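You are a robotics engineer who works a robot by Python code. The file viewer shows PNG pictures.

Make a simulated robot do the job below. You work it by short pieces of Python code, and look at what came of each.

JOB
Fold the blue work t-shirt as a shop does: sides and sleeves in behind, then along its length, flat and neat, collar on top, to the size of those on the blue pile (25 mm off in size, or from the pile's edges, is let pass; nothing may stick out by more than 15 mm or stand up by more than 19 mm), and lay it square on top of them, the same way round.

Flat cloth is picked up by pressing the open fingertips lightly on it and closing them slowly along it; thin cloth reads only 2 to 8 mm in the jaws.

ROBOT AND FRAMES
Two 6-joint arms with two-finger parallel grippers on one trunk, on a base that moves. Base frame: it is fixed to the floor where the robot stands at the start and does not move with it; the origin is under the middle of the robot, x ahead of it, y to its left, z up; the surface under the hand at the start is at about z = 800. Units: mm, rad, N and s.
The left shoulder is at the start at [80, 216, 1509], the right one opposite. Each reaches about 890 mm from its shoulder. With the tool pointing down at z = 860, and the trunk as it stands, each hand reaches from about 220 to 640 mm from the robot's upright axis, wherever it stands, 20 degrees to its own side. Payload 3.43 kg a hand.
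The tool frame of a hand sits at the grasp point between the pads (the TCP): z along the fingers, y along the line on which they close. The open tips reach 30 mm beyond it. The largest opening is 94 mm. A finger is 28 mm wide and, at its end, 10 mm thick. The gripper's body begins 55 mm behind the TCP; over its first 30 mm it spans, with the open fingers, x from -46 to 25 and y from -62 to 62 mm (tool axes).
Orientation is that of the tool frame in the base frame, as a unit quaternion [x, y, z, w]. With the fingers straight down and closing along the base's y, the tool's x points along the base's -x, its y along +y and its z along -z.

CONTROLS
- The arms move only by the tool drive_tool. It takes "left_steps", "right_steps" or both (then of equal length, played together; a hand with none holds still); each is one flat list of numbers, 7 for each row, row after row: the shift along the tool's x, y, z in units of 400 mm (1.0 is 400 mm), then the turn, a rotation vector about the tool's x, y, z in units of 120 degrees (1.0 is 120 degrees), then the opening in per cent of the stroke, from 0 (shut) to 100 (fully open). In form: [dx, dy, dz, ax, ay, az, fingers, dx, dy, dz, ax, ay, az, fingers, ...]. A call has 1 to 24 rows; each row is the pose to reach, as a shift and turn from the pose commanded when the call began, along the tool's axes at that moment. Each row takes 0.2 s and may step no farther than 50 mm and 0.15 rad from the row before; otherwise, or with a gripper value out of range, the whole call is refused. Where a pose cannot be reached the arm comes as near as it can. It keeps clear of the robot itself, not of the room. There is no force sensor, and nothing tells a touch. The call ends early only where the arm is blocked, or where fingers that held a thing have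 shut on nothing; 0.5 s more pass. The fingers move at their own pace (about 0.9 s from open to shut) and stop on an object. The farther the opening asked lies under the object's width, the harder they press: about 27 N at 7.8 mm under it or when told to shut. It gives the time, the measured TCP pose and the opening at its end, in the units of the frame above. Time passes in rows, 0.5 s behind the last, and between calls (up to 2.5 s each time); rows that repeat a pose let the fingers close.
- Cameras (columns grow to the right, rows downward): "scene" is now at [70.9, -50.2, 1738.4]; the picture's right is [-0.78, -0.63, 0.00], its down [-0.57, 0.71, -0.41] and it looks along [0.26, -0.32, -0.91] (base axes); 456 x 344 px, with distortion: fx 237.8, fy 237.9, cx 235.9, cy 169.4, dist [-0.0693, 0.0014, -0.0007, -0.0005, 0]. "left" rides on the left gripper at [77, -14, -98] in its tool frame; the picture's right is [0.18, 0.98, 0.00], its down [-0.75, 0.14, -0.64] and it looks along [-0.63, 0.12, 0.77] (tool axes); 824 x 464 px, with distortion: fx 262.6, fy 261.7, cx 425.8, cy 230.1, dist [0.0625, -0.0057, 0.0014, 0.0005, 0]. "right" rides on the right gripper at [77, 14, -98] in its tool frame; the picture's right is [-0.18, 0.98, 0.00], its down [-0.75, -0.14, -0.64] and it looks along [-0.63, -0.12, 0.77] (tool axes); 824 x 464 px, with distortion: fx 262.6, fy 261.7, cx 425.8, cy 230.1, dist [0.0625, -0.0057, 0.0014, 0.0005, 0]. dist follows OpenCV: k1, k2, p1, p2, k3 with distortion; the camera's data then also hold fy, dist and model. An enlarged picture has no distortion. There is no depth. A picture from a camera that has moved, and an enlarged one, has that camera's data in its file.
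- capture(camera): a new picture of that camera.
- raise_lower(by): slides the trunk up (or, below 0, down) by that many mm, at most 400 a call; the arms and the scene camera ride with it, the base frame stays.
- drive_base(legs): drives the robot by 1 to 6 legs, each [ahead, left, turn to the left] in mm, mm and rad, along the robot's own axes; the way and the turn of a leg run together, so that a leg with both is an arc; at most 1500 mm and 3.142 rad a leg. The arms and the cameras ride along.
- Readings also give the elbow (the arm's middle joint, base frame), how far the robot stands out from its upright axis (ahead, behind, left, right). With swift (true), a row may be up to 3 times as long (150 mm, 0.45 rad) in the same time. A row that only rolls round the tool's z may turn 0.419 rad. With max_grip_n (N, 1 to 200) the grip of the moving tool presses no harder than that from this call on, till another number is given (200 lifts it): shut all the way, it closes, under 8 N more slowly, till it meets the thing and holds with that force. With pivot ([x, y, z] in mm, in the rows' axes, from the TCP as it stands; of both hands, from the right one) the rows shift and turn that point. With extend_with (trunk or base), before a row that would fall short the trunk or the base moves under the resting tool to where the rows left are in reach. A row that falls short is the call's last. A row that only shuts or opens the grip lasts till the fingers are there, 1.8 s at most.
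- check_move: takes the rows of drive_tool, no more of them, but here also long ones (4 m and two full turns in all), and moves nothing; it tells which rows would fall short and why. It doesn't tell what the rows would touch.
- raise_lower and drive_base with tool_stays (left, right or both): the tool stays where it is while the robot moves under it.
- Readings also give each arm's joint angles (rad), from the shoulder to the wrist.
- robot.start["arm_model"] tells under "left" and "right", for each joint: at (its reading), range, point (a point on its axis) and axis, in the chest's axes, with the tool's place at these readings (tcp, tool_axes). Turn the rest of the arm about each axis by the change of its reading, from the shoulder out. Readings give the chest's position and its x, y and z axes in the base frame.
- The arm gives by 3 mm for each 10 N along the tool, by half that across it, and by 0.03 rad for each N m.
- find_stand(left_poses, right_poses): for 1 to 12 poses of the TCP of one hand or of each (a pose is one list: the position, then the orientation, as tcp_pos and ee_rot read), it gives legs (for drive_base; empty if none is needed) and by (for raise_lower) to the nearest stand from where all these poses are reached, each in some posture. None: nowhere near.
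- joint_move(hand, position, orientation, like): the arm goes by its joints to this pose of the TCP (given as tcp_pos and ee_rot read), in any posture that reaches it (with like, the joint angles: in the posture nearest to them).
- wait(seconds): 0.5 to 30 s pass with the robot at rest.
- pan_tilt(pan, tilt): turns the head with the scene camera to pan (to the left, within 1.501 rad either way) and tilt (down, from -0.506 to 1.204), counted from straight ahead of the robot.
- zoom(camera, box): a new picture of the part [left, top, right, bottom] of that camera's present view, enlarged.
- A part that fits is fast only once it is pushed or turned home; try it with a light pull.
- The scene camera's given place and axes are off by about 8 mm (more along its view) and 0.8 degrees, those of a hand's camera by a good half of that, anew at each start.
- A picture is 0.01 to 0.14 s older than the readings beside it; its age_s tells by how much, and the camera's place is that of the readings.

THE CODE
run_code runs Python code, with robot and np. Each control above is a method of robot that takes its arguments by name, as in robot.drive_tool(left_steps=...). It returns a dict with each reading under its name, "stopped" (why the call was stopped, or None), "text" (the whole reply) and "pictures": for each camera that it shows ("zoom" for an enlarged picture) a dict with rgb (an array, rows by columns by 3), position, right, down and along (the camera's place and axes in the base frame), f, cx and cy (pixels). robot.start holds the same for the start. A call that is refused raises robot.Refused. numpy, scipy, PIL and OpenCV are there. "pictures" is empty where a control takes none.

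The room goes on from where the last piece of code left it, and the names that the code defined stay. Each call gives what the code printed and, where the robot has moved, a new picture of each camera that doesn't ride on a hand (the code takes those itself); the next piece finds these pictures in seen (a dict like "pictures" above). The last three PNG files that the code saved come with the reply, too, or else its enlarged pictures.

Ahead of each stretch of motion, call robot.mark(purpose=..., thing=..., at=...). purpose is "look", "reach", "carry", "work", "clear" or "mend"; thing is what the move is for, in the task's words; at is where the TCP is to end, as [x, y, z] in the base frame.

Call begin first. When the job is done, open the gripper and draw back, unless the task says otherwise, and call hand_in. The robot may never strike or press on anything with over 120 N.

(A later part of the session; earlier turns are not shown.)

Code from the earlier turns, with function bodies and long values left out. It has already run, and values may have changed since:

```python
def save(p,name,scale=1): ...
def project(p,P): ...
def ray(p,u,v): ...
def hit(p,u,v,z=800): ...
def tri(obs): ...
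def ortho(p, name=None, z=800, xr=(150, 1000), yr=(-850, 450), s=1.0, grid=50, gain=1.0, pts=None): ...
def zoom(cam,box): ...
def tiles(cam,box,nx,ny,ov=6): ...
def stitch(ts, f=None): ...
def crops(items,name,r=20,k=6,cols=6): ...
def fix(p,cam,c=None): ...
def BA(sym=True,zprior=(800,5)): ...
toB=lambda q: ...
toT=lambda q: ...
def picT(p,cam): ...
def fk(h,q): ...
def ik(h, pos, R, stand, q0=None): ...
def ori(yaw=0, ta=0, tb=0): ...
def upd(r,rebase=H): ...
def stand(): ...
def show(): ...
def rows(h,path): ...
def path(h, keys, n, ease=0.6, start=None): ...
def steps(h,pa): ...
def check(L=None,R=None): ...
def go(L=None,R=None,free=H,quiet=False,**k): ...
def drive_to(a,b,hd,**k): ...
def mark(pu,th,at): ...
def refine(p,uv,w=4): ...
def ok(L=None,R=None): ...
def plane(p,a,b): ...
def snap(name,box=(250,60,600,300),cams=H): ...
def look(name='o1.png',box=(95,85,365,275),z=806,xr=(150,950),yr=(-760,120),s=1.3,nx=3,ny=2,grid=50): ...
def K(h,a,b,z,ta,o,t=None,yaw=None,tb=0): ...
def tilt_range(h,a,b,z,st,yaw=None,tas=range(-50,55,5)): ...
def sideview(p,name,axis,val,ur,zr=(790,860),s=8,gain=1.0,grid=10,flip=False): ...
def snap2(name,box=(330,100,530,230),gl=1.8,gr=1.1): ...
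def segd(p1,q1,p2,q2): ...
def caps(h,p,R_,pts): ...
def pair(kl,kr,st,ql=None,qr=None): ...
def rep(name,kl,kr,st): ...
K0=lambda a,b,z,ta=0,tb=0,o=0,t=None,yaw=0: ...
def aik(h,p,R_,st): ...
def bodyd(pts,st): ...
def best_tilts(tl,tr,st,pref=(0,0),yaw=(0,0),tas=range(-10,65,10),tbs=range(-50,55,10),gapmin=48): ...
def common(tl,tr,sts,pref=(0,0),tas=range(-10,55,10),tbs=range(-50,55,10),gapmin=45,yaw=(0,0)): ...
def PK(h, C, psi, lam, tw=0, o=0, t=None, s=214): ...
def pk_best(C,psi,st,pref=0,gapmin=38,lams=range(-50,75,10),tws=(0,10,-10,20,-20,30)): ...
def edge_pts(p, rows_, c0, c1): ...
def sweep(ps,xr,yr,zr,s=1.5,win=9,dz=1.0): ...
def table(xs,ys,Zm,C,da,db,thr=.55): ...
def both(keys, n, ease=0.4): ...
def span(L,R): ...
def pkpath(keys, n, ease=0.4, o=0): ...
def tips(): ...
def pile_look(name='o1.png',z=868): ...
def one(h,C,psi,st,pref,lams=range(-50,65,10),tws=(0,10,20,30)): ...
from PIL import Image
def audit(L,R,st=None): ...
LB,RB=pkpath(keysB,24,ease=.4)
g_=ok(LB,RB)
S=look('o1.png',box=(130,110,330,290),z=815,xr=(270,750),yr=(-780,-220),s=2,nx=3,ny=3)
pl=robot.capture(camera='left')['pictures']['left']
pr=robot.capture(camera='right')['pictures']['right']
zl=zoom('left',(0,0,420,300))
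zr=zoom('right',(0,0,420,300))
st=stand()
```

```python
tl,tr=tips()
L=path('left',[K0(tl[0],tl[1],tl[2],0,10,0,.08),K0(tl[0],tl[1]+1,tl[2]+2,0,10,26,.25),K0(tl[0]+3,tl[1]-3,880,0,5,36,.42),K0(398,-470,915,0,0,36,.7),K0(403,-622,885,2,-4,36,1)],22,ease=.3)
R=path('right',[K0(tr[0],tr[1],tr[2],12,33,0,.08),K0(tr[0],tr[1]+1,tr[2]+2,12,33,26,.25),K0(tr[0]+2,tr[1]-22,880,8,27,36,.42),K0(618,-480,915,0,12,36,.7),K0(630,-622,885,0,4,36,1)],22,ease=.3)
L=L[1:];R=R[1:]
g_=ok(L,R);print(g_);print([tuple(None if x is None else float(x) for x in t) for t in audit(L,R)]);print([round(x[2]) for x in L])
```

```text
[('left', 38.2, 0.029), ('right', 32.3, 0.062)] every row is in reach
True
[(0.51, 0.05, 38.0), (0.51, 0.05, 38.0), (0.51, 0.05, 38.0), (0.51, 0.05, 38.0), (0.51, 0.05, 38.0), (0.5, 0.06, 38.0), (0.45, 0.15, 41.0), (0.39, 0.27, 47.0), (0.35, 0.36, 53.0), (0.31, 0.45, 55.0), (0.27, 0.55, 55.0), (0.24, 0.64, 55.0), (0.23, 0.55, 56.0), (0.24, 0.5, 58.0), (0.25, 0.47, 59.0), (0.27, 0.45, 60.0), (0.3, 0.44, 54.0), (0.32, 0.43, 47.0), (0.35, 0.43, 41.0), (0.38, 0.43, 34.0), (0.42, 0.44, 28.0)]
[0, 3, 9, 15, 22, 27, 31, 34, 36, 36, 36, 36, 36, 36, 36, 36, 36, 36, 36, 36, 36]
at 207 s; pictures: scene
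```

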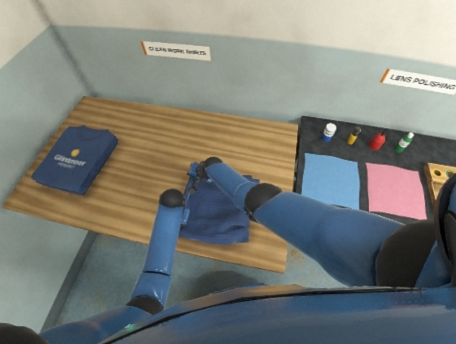

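```python
L=path('left',[K0(tl[0],tl[1],tl[2],0,10,30,.2),K0(tl[0]+3,tl[1]-3,880,0,5,36,.4),K0(398,-470,915,2,-2,36,.7),K0(402,-615,885,5,-6,36,1)],20,ease=.3)
R=path('right',[K0(tr[0],tr[1],tr[2],12,33,30,.2),K0(tr[0]+2,tr[1]-22,880,8,27,36,.4),K0(618,-480,915,0,12,36,.7),K0(631,-618,885,0,6,36,1)],20,ease=.3)
g_=ok(L,R);print(audit(L,R)[-1])
mark('mend','blue work t-shirt: hem corners, to open the length fold',(402,-615,915))
if g_: go(L,R)
S=look('o1.png',box=(130,110,330,290),z=815,xr=(270,750),yr=(-780,-220),s=2,nx=3,ny=3)
def hp(name='h.png',gl=1.3,gr=1.3):
    pl=robot.capture(camera='left')['pictures']['left'];pr=robot.capture(camera='right')['pictures']['right']
    Image.fromarray(np.vstack([np.clip(pl['rgb']*float(gl),0,255).astype(np.uint8),np.clip(pr['rgb']*float(gr),0,255).astype(np.uint8)])).resize((1236,1392),Image.LANCZOS).save(name);return pl,pr
pl,pr=hp()
```

```text
[('left', 39.2, 0.027), ('right', 33.3, 0.064)] every row is in reach
(np.float64(0.47), np.float64(0.45), 49)
left meas [ 399.1 -611.3  915. ] cmd [ 399.4 -611.9  914.7] rot err [ 0.005 -0.001 -0.002] zax [ 0.09 -0.1  -0.99] open 36.3 q [-0.862, 0.141, 0.0, 1.522, 0.054, -1.541, 0.428]
right meas [ 631.3 -621.2  914.5] cmd [ 631.  -621.1  914.8] rot err [ 0.004 -0.004 -0.   ] zax [ 0.    0.11 -0.99] open 36.3 q [0.066, 0.328, 0.0, 1.265, 0.099, -1.552, 0.372]
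stand [  28.93  -652.253    0.438 1479.5  ] t 213.2 stopped None
at 213 s; pictures: scene, o1.png, h.png
```

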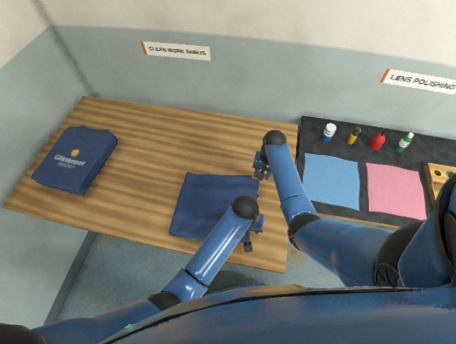

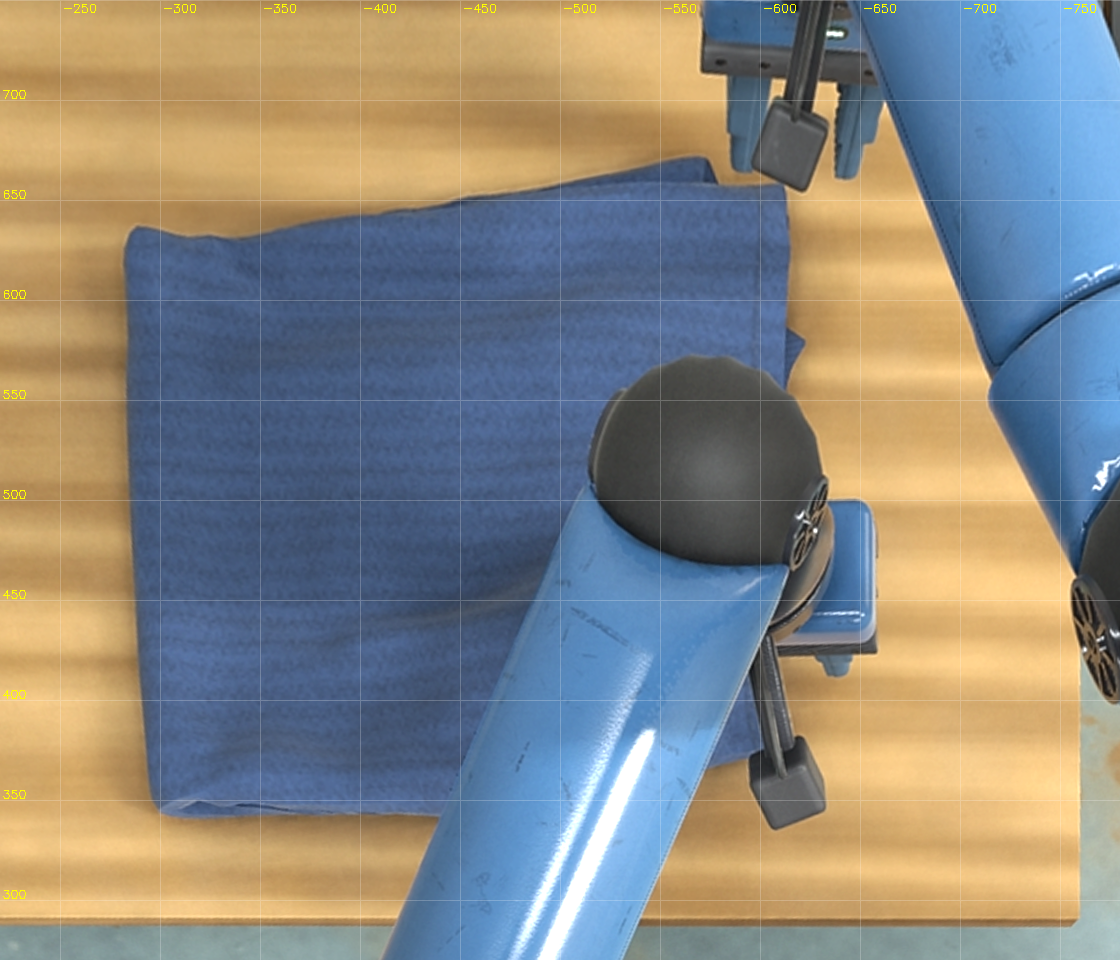

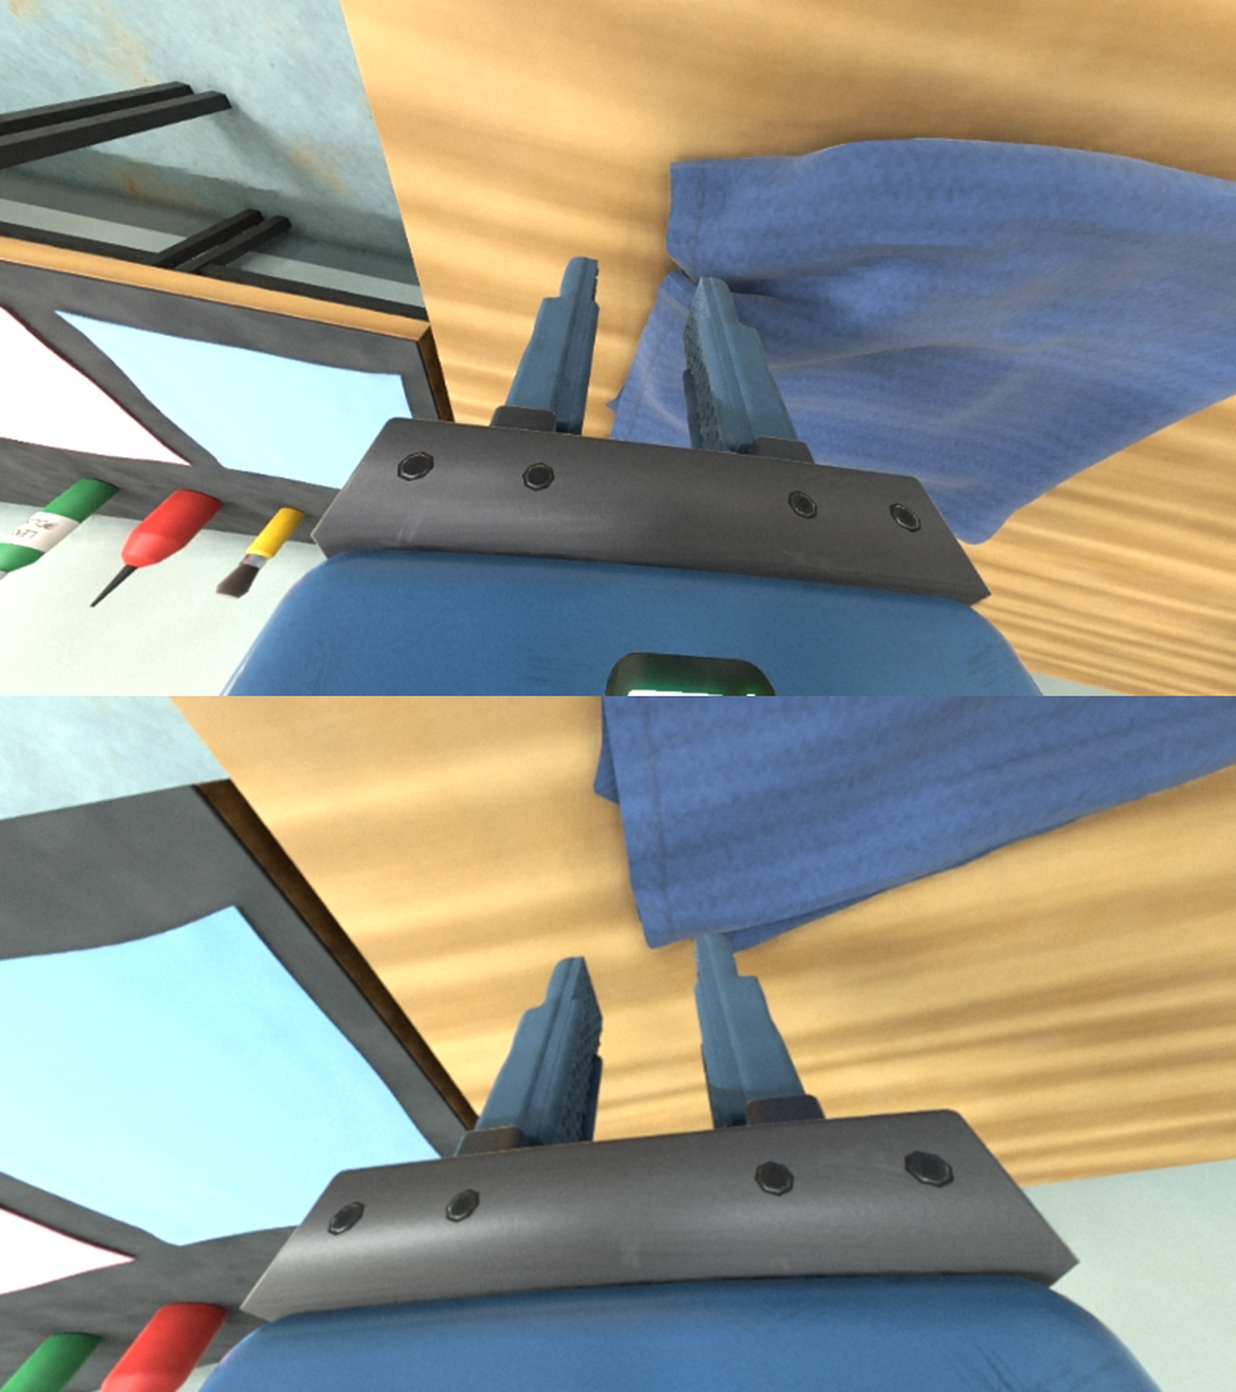

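```python
zl=zoom('left',(400,60,640,240));zr=zoom('right',(360,20,600,200))
PL=picT(zl,'left');PR=picT(zr,'right');PS=picT(S,'scene')
a1=ortho(PL,'a.png',z=808,xr=(330,490),yr=(-650,-490),s=4,grid=20,gain=1.4)
a2=ortho(PR,'b.png',z=808,xr=(540,700),yr=(-650,-490),s=4,grid=20,gain=1.4)
a3=ortho(PS,'c.png',z=808,xr=(540,700),yr=(-650,-490),s=4,grid=20,gain=1.4)
Image.fromarray(np.hstack([np.array(Image.open(f)) for f in('a.png','b.png','c.png')])).save('o1.png')
Image.fromarray(np.vstack([np.clip(z['rgb']*1.4,0,255).astype(np.uint8) for z in(zl,zr)])).save('z.png')
import os
for f in('a.png','b.png','c.png'): os.remove(f)
print(PL['position'],PR['position'],PS['position'])
```

```text
[ 309.57945784 -617.12728996 1011.02746361] [ 558.41267603 -618.32685275 1013.02470787] [ 130.15984766 -621.34485639 1733.00826639]
at 213 s; pictures: o1.png, z.png
```

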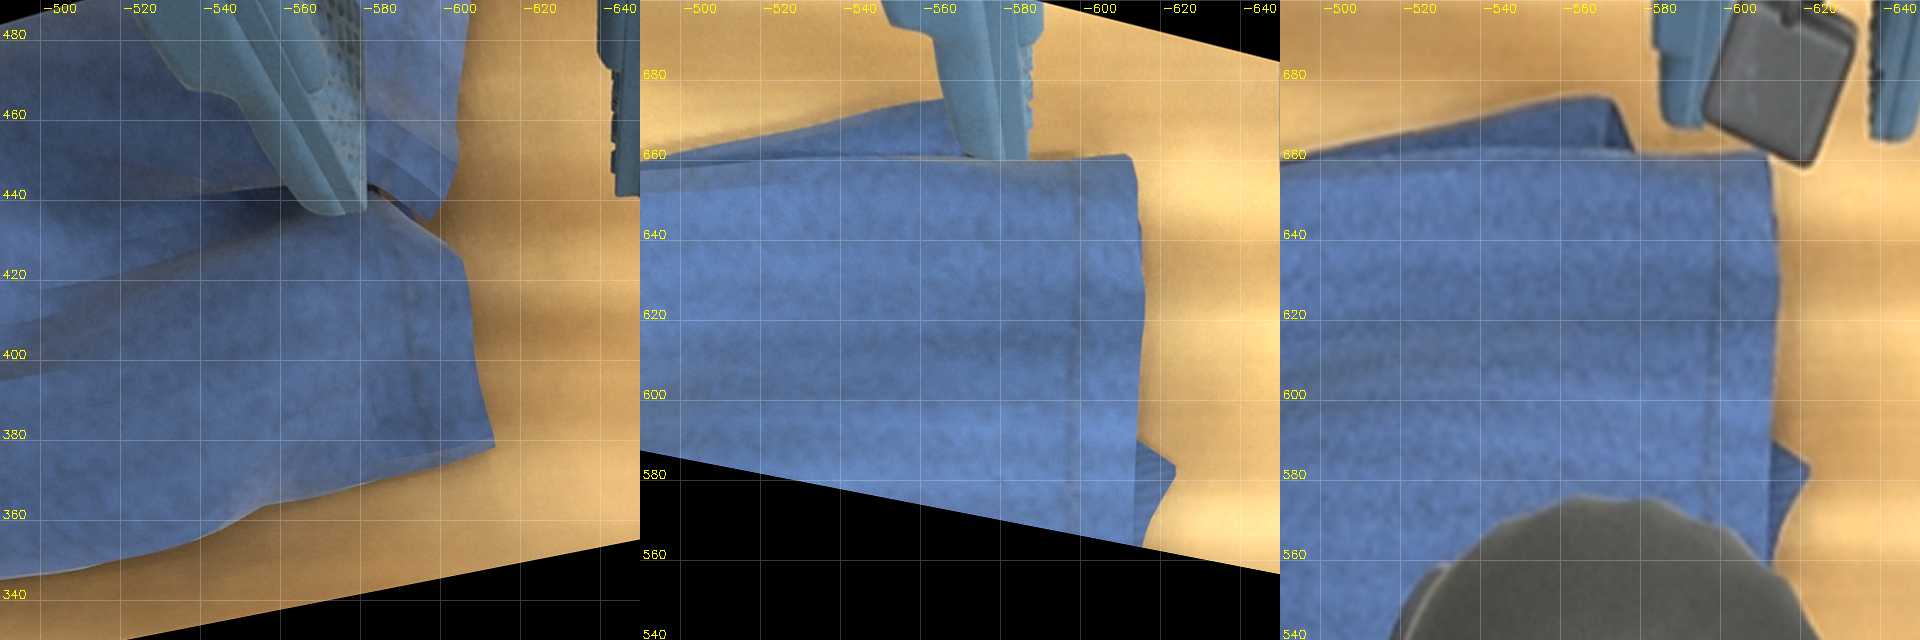

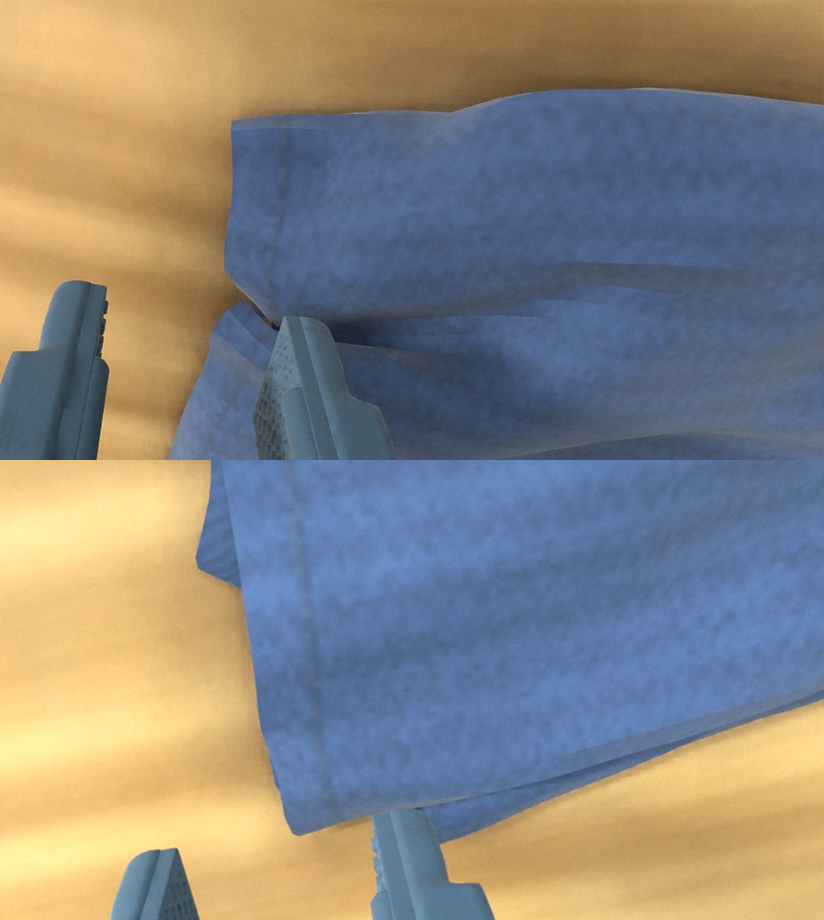

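```python
def zc(W,lean,z0=801): return z0+(W/2+7)*abs(np.sin(np.radians(lean)))
def closing(a,b0,b1,W,l0,l1,n=7,ta=0,z0=801,wend=6):
    out=[]
    for i in range(1,n+1):
        f=min(i/(n-2),1);w=W+(wend-W)*f;l=l0+(l1-l0)*f
        out.append(K0(a,b0+(b1-b0)*f,zc(w,l,z0),ta,l,w if i<n-2 else 0))
    return out
L=path('left',[K0(397,-604,835,2,1,34,.55),K0(395,-600,zc(34,4),0,4,34,1)],7,ease=.7)+closing(395,-600,-597,34,4,4,8)
R=path('right',[K0(644,-607,835,0,10,30,.55),K0(646,-604,zc(30,11),0,11,30,1)],7,ease=.7)+closing(646,-604,-603,30,11,11,8)
g_=ok(L,R);print([tuple(None if x is None else float(x) for x in t) for t in audit(L,R)][5:9])
mark('mend','blue work t-shirt: hem corners, to open the length fold',(395,-599,832))
if g_: go(L,R,free=())
zs=snap2('z.png',gl=1.6,gr=1.3)
```

```text
[('left', 19.8, 0.049), ('right', 19.4, 0.024)] every row is in reach
[(0.6, 0.31, 56.0), (0.61, 0.29, 57.0), (0.61, 0.29, 57.0), (0.61, 0.28, 58.0)]
left meas [ 396.4 -600.1  834.6] cmd [ 395.  -599.1  831.6] rot err [-0.003 -0.005  0.004] zax [ 0.    0.07 -1.  ] open 2.9 q [-0.895, 0.255, 0.0, 1.117, -0.063, -1.398, 0.473]
right meas [ 646.1 -608.4  835.8] cmd [ 646.  -608.7  832.4] rot err [ 0.005 -0.001  0.001] zax [ 0.    0.2  -0.98] open 3.1 q [0.089, 0.459, 0.0, 0.794, 0.199, -1.192, 0.281]
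stand [  27.334 -652.403    0.438 1479.5  ] t 223.4 stopped None
at 223 s; pictures: scene, z.png
```

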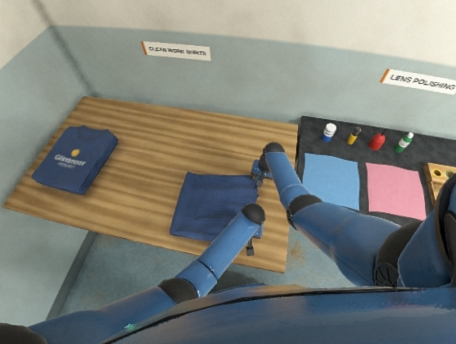

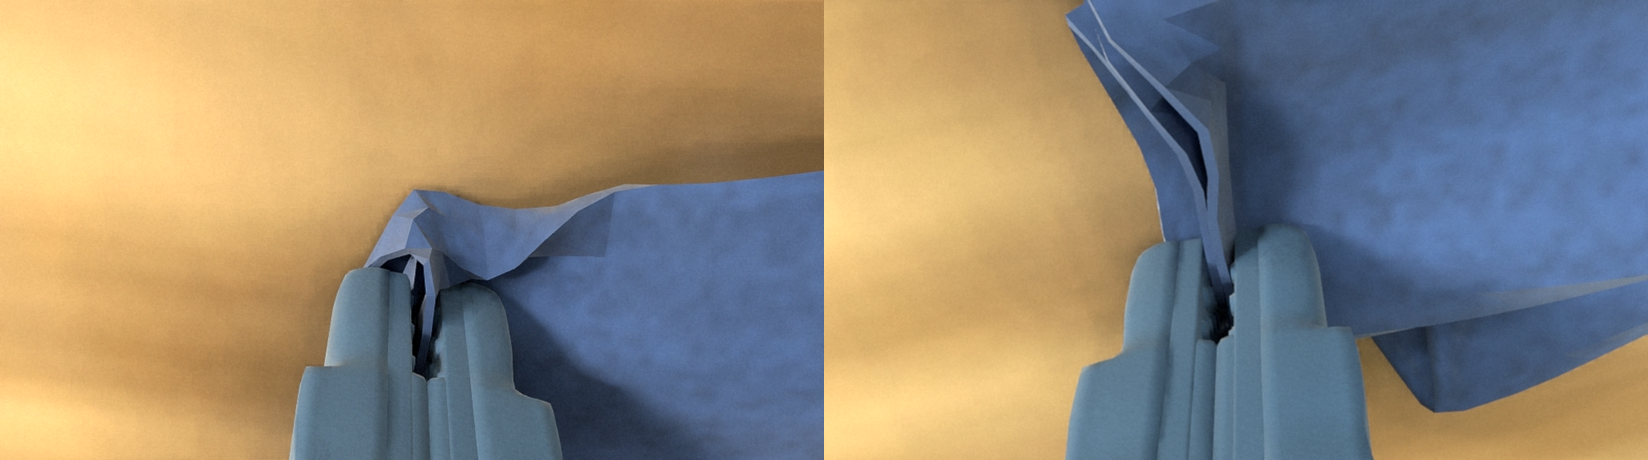

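```python
L=path('left',[K0(390,-592,835,0,2,0,.35),K0(368,-530,915,0,0,0,1)],9,ease=.6)
R=path('right',[K0(646,-597,835,0,10,0,.35),K0(644,-536,915,0,6,0,1)],9,ease=.6)
g_=ok(L,R)
mark('mend','blue work t-shirt: open the length fold',(368,-530,945))
if g_: go(L,R,free=())
pl,pr=hp()
Image.fromarray(np.clip(zoom('scene',(160,140,300,270))['rgb']*1.3,0,255).astype(np.uint8)).save('s.png')
```

```text
[('left', 26.1, 0.013), ('right', 25.5, 0.019)] every row is in reach
left meas [ 368.8 -530.   944.5] cmd [ 368. -530.  945.] rot err [-0.002  0.002  0.006] zax [-0. -0. -1.] open 2.9 q [-0.726, 0.054, 0.0, 1.726, 0.003, -1.782, 0.295]
right meas [ 644.  -538.9  945. ] cmd [ 644.  -539.1  944.8] rot err [0.002 0.    0.   ] zax [-0.    0.11 -0.99] open 2.9 q [-0.073, 0.476, 0.0, 1.131, 0.093, -1.555, 0.513]
stand [  28.779 -652.58     0.438 1479.5  ] t 226.4 stopped None
at 227 s; pictures: scene, h.png, s.png
```

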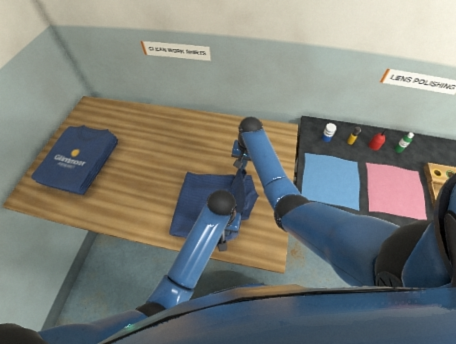

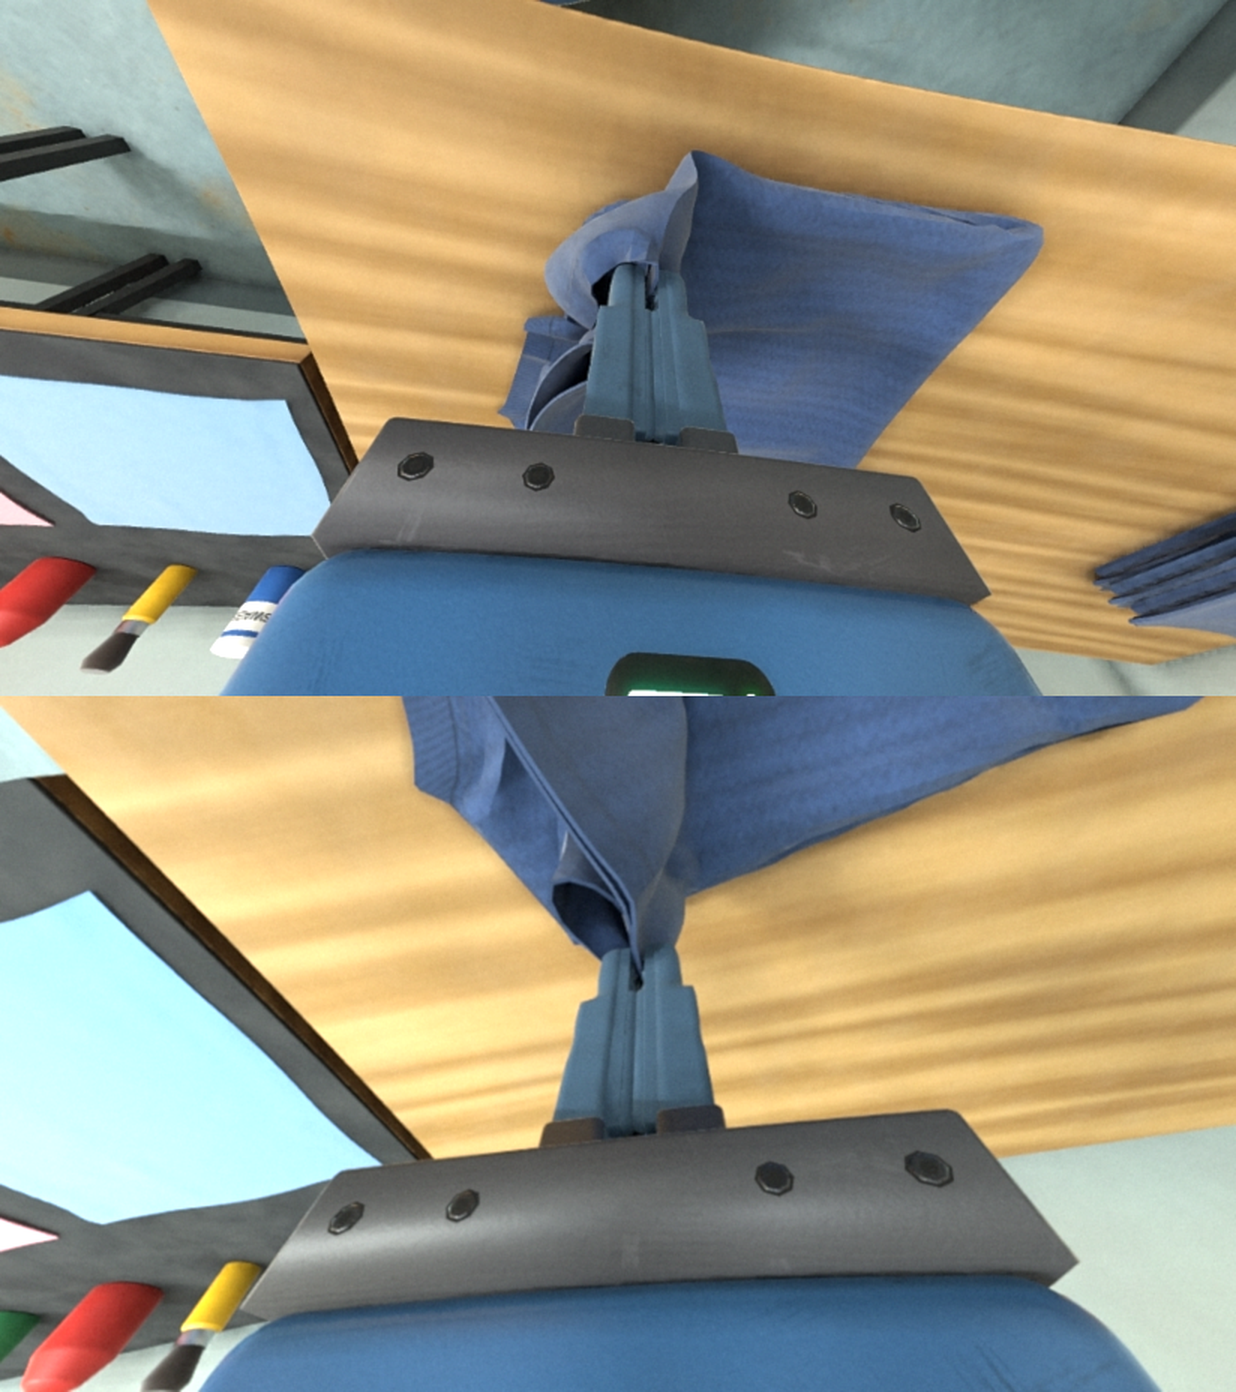

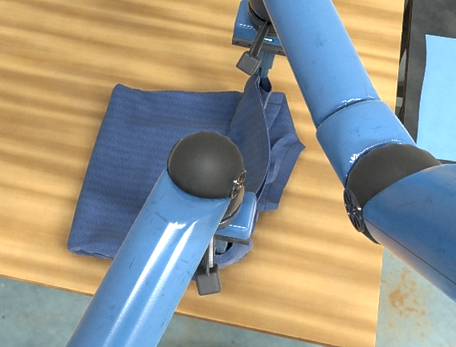

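```python
s=stand()
mark('mend','blue work t-shirt: open the length fold',(368,-15,945))
drive_to(s[0],s[1]+515,s[2])
print(tips())
S=look('o1.png',box=(180,110,400,290),z=810,xr=(270,750),yr=(-700,140),s=1.6,nx=3,ny=3)
pl,pr=hp()
```

```text
left meas [370.1 -22.1 944.4] cmd [370.1 -22.1 944.4] rot err [0. 0. 0.] zax [-0. -0. -1.] open 2.9 q [-0.726, 0.054, 0.0, 1.726, 0.002, -1.78, 0.295]
right meas [645.3 -32.  945. ] cmd [645.3 -32.  945. ] rot err [0. 0. 0.] zax [ 0.    0.1  -0.99] open 2.9 q [-0.075, 0.475, 0.0, 1.133, 0.087, -1.557, 0.513]
stand [  29.922 -144.2      0.435 1479.5  ] t 230.1 stopped None
[array([370.00304242, -22.14392218, 914.40006   ]), array([645.26306637, -28.93597978, 915.15717057])]
at 231 s; pictures: scene, o1.png, h.png
```

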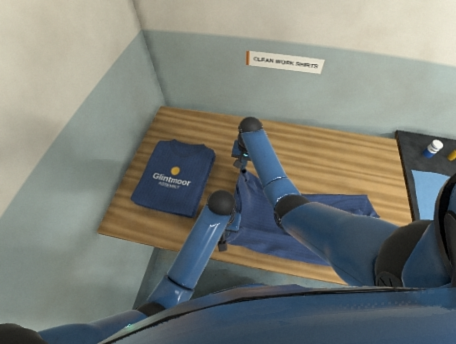

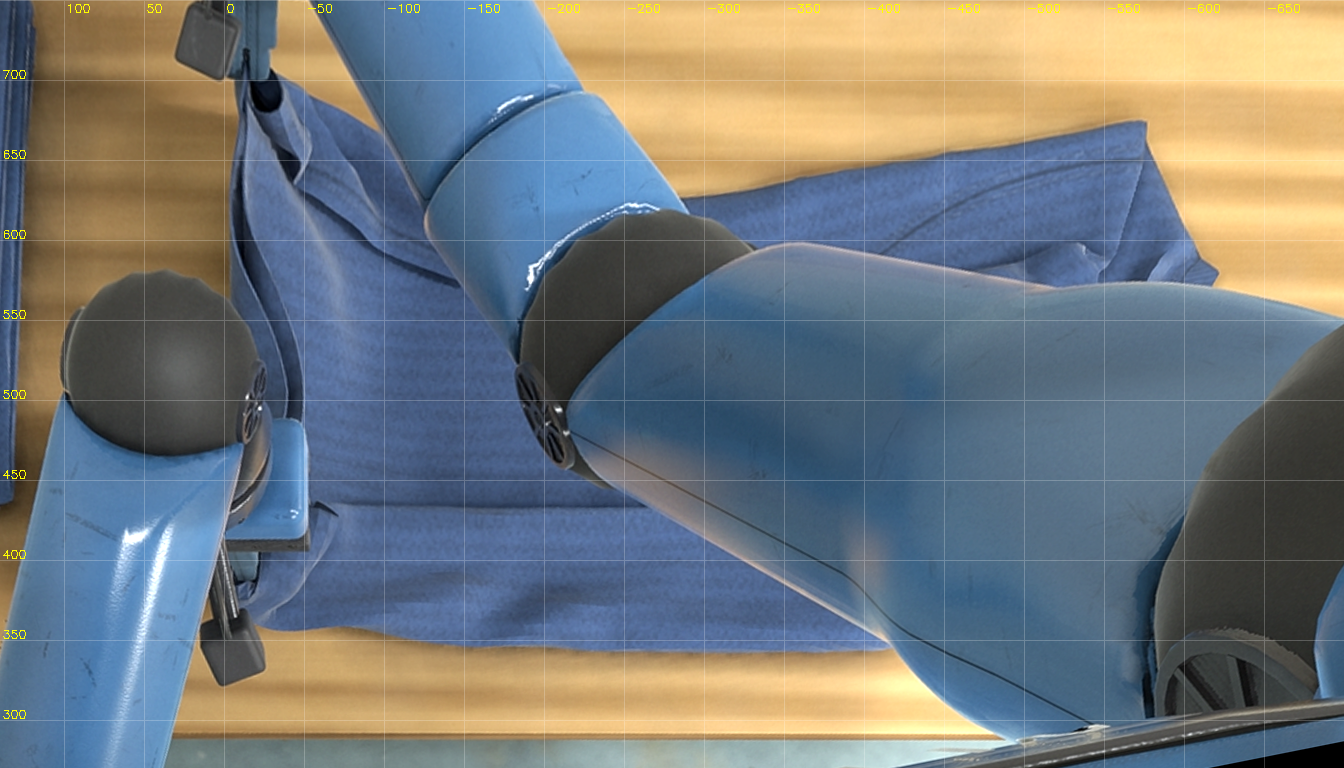

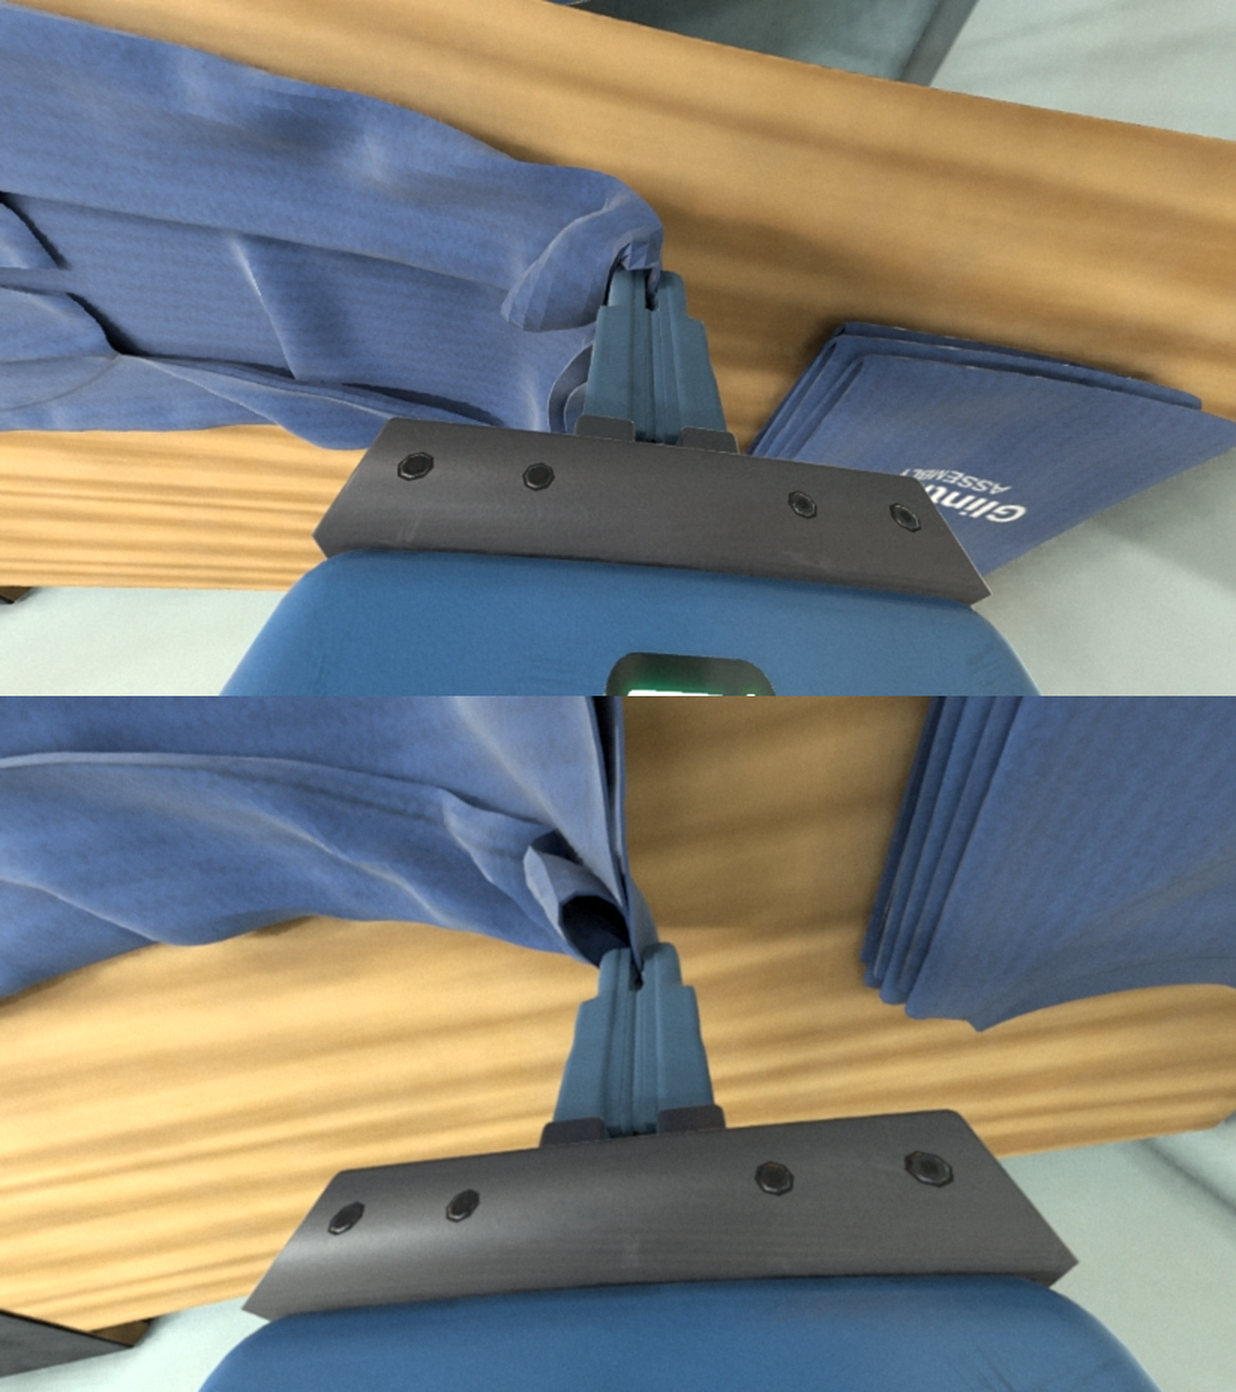

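```python
st=stand()
for ch in (1479.5,1430,1400):
    s2=st.copy();s2[3]=ch
    print(ch,best_tilts((348,58,812),(642,58,812),s2,pref=(0,-25),tas=range(-10,45,5),tbs=range(-40,45,5),gapmin=38))
```

```text
1479.5 ((0, -25), (20, 5), 102)
1430 ((0, -25), (15, -5), 102)
1400 ((0, -25), (10, -10), 107)
at 231 s; pictures: none, as the robot has not moved
```

```python
L=path('left',[K0(355,28,872,0,-12,0,.5),K0(348,60,815,0,-22,0,1)],10,ease=.6)
R=path('right',[K0(643,24,872,12,4,0,.5),K0(642,60,815,20,4,0,1)],10,ease=.6)
g_=ok(L,R);print(audit(L,R)[-1])
mark('mend','blue work t-shirt: open the length fold',(348,71,843))
if g_: go(L,R,free=())
S=look('o1.png',box=(180,110,400,290),z=810,xr=(270,750),yr=(-700,140),s=1.6,nx=3,ny=3)
pl,pr=hp()
```

```text
[('left', 21.6, 0.065), ('right', 21.1, 0.066)] every row is in reach
(np.float64(0.51), np.float64(0.09), 100)
left meas [347.4  71.3 842.3] cmd [348.   71.2 842.8] rot err [0.001 0.001 0.003] zax [ 0.   -0.37 -0.93] open 2.9 q [-0.258, -0.01, 0.0, 1.431, 0.379, -1.496, -0.218]
right meas [631.   60.  843.9] cmd [631.7  58.  843.1] rot err [ 0.002 -0.     0.002] zax [ 0.34  0.07 -0.94] open 2.9 q [-0.325, 0.588, 0.0, 0.567, -0.248, -0.864, 0.906]
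stand [  29.486 -141.434    0.435 1479.5  ] t 234.1 stopped None
at 235 s; pictures: scene, o1.png, h.png
```

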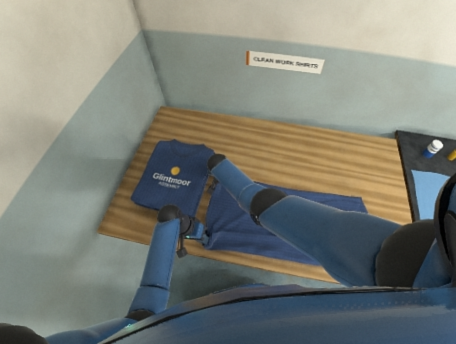

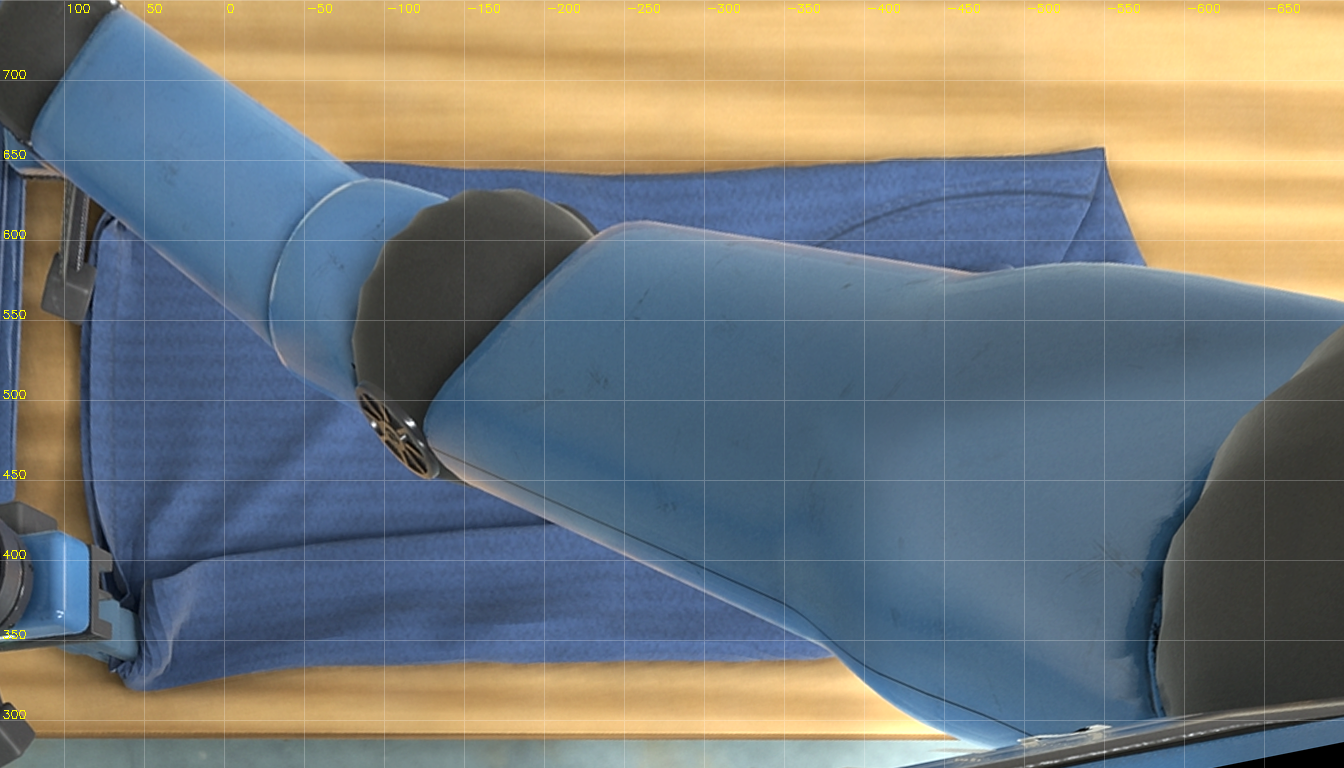

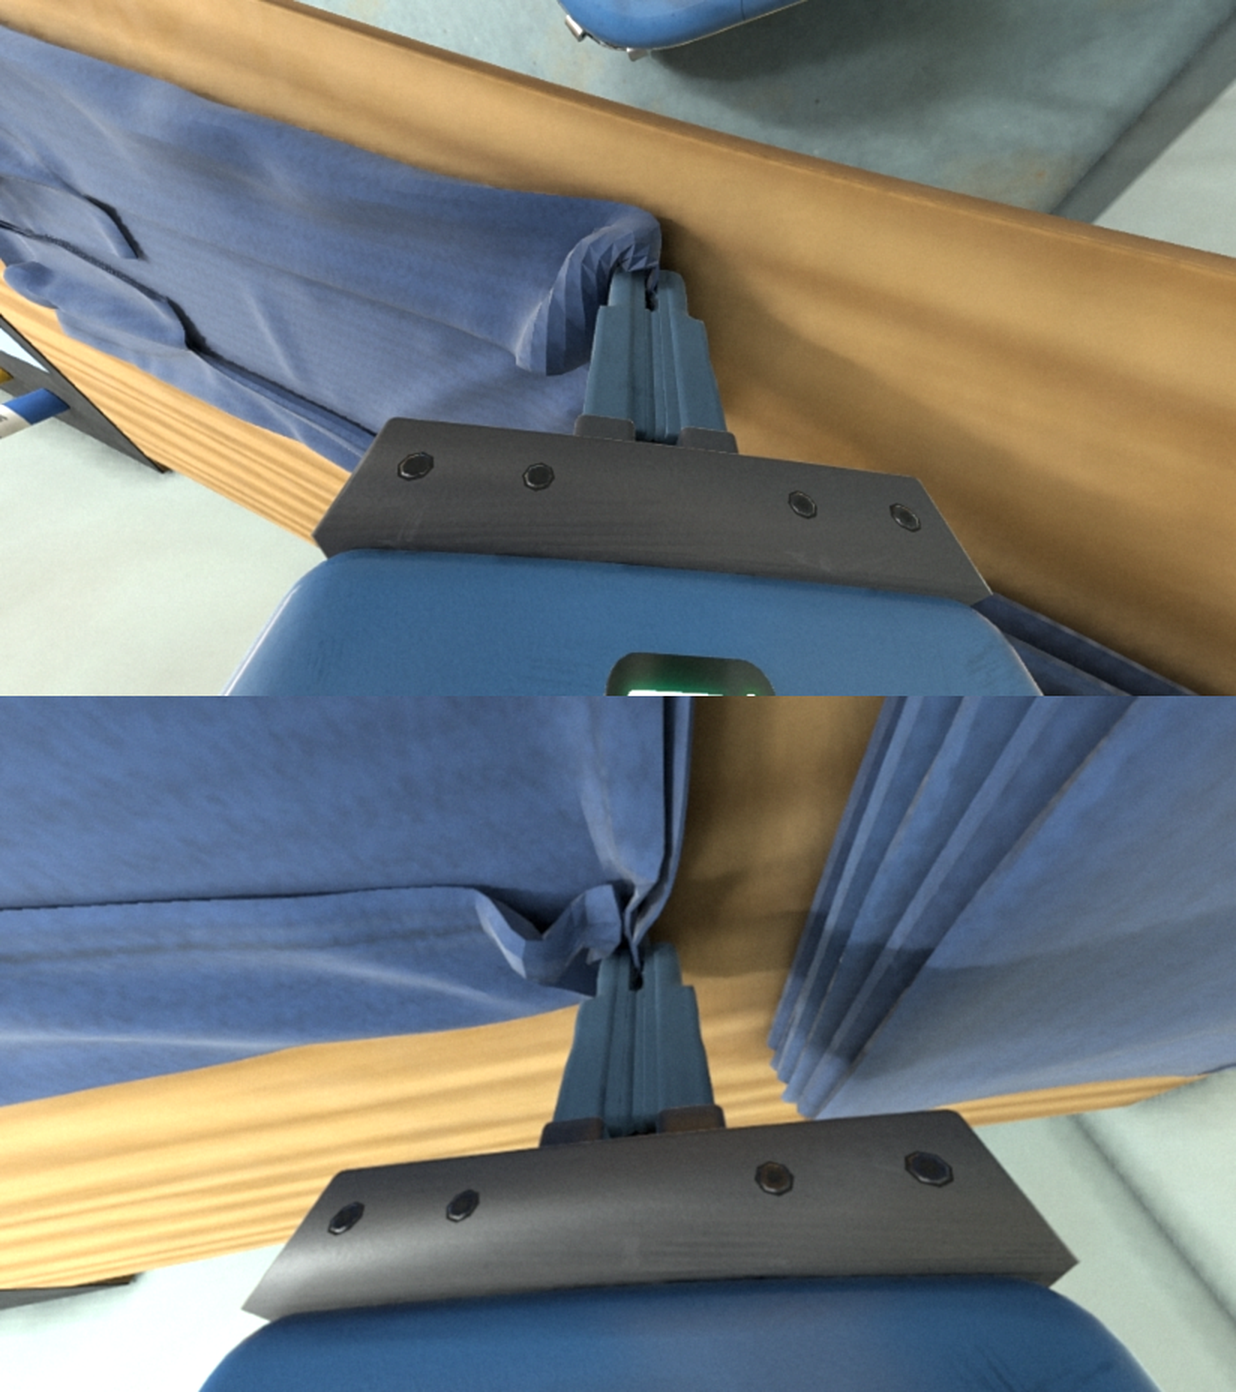

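```python
L=path('left',[K0(348,70,817,0,-22,24,.22),K0(352,80,870,0,-12,30,.45,yaw=-5),K0(385,75,935,0,0,34,1,yaw=-90)],20,ease=.3)
R=path('right',[K0(642,70,816,20,4,24,.22),K0(636,66,875,16,4,30,.42,yaw=5),K0(615,-80,940,6,0,34,.7,yaw=55),K0(585,-268,950,0,0,34,1,yaw=105)],20,ease=.3)
print(steps('left',L),steps('right',R))
R=path('right',[K0(642,70,816,20,4,24,.18),K0(636,66,875,16,4,30,.35,yaw=5),K0(615,-80,940,6,0,34,.68,yaw=55),K0(585,-268,950,0,0,34,1,yaw=105)],24,ease=.2)
L=path('left',[K0(348,70,817,0,-22,24,.18),K0(352,80,870,0,-12,30,.35,yaw=-5),K0(385,75,935,0,0,34,1,yaw=-80)],24,ease=.2)
g_=ok(L,R);print(min(x[2] for x in audit(L,R) if x[2] is not None))
mark('mend','blue work t-shirt: let go of the hem, hands to the side flaps',(385,75,965))
if g_: go(L,R)
```

```text
(np.float64(18.8), np.float64(0.176)) (np.float64(44.7), np.float64(0.209))
[('left', 19.2, 0.102), ('right', 29.4, 0.137)] every row is in reach
95
left meas [384.9  75.4 964.5] cmd [385.  75. 965.] rot err [-0.002 -0.003  0.002] zax [ 0. -0. -1.] open 34.6 q [-0.468, 0.056, 0.0, 1.787, 0.002, -1.84, -1.361]
right meas [ 584.5 -266.6  980. ] cmd [ 585. -268.  980.] rot err [-0.    -0.     0.005] zax [ 0.  0. -1.] open 33.2 q [0.342, 0.117, 0.0, 1.763, 0.0, -1.88, -1.744]
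stand [  29.813 -141.585    0.435 1479.5  ] t 239.9 stopped None
at 240 s; pictures: scene
```

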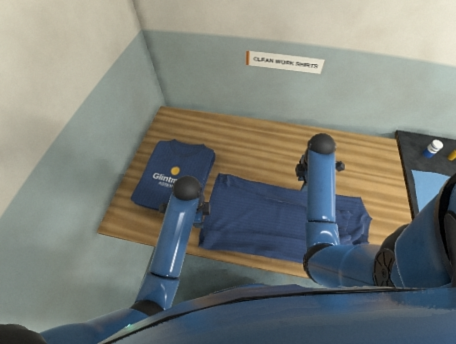

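```python
S=look('o1.png',box=(180,140,400,290),z=810,xr=(270,750),yr=(-660,140),s=1.9,nx=4,ny=3)
pl,pr=hp()
```

```text
at 240 s; pictures: o1.png, h.png
```

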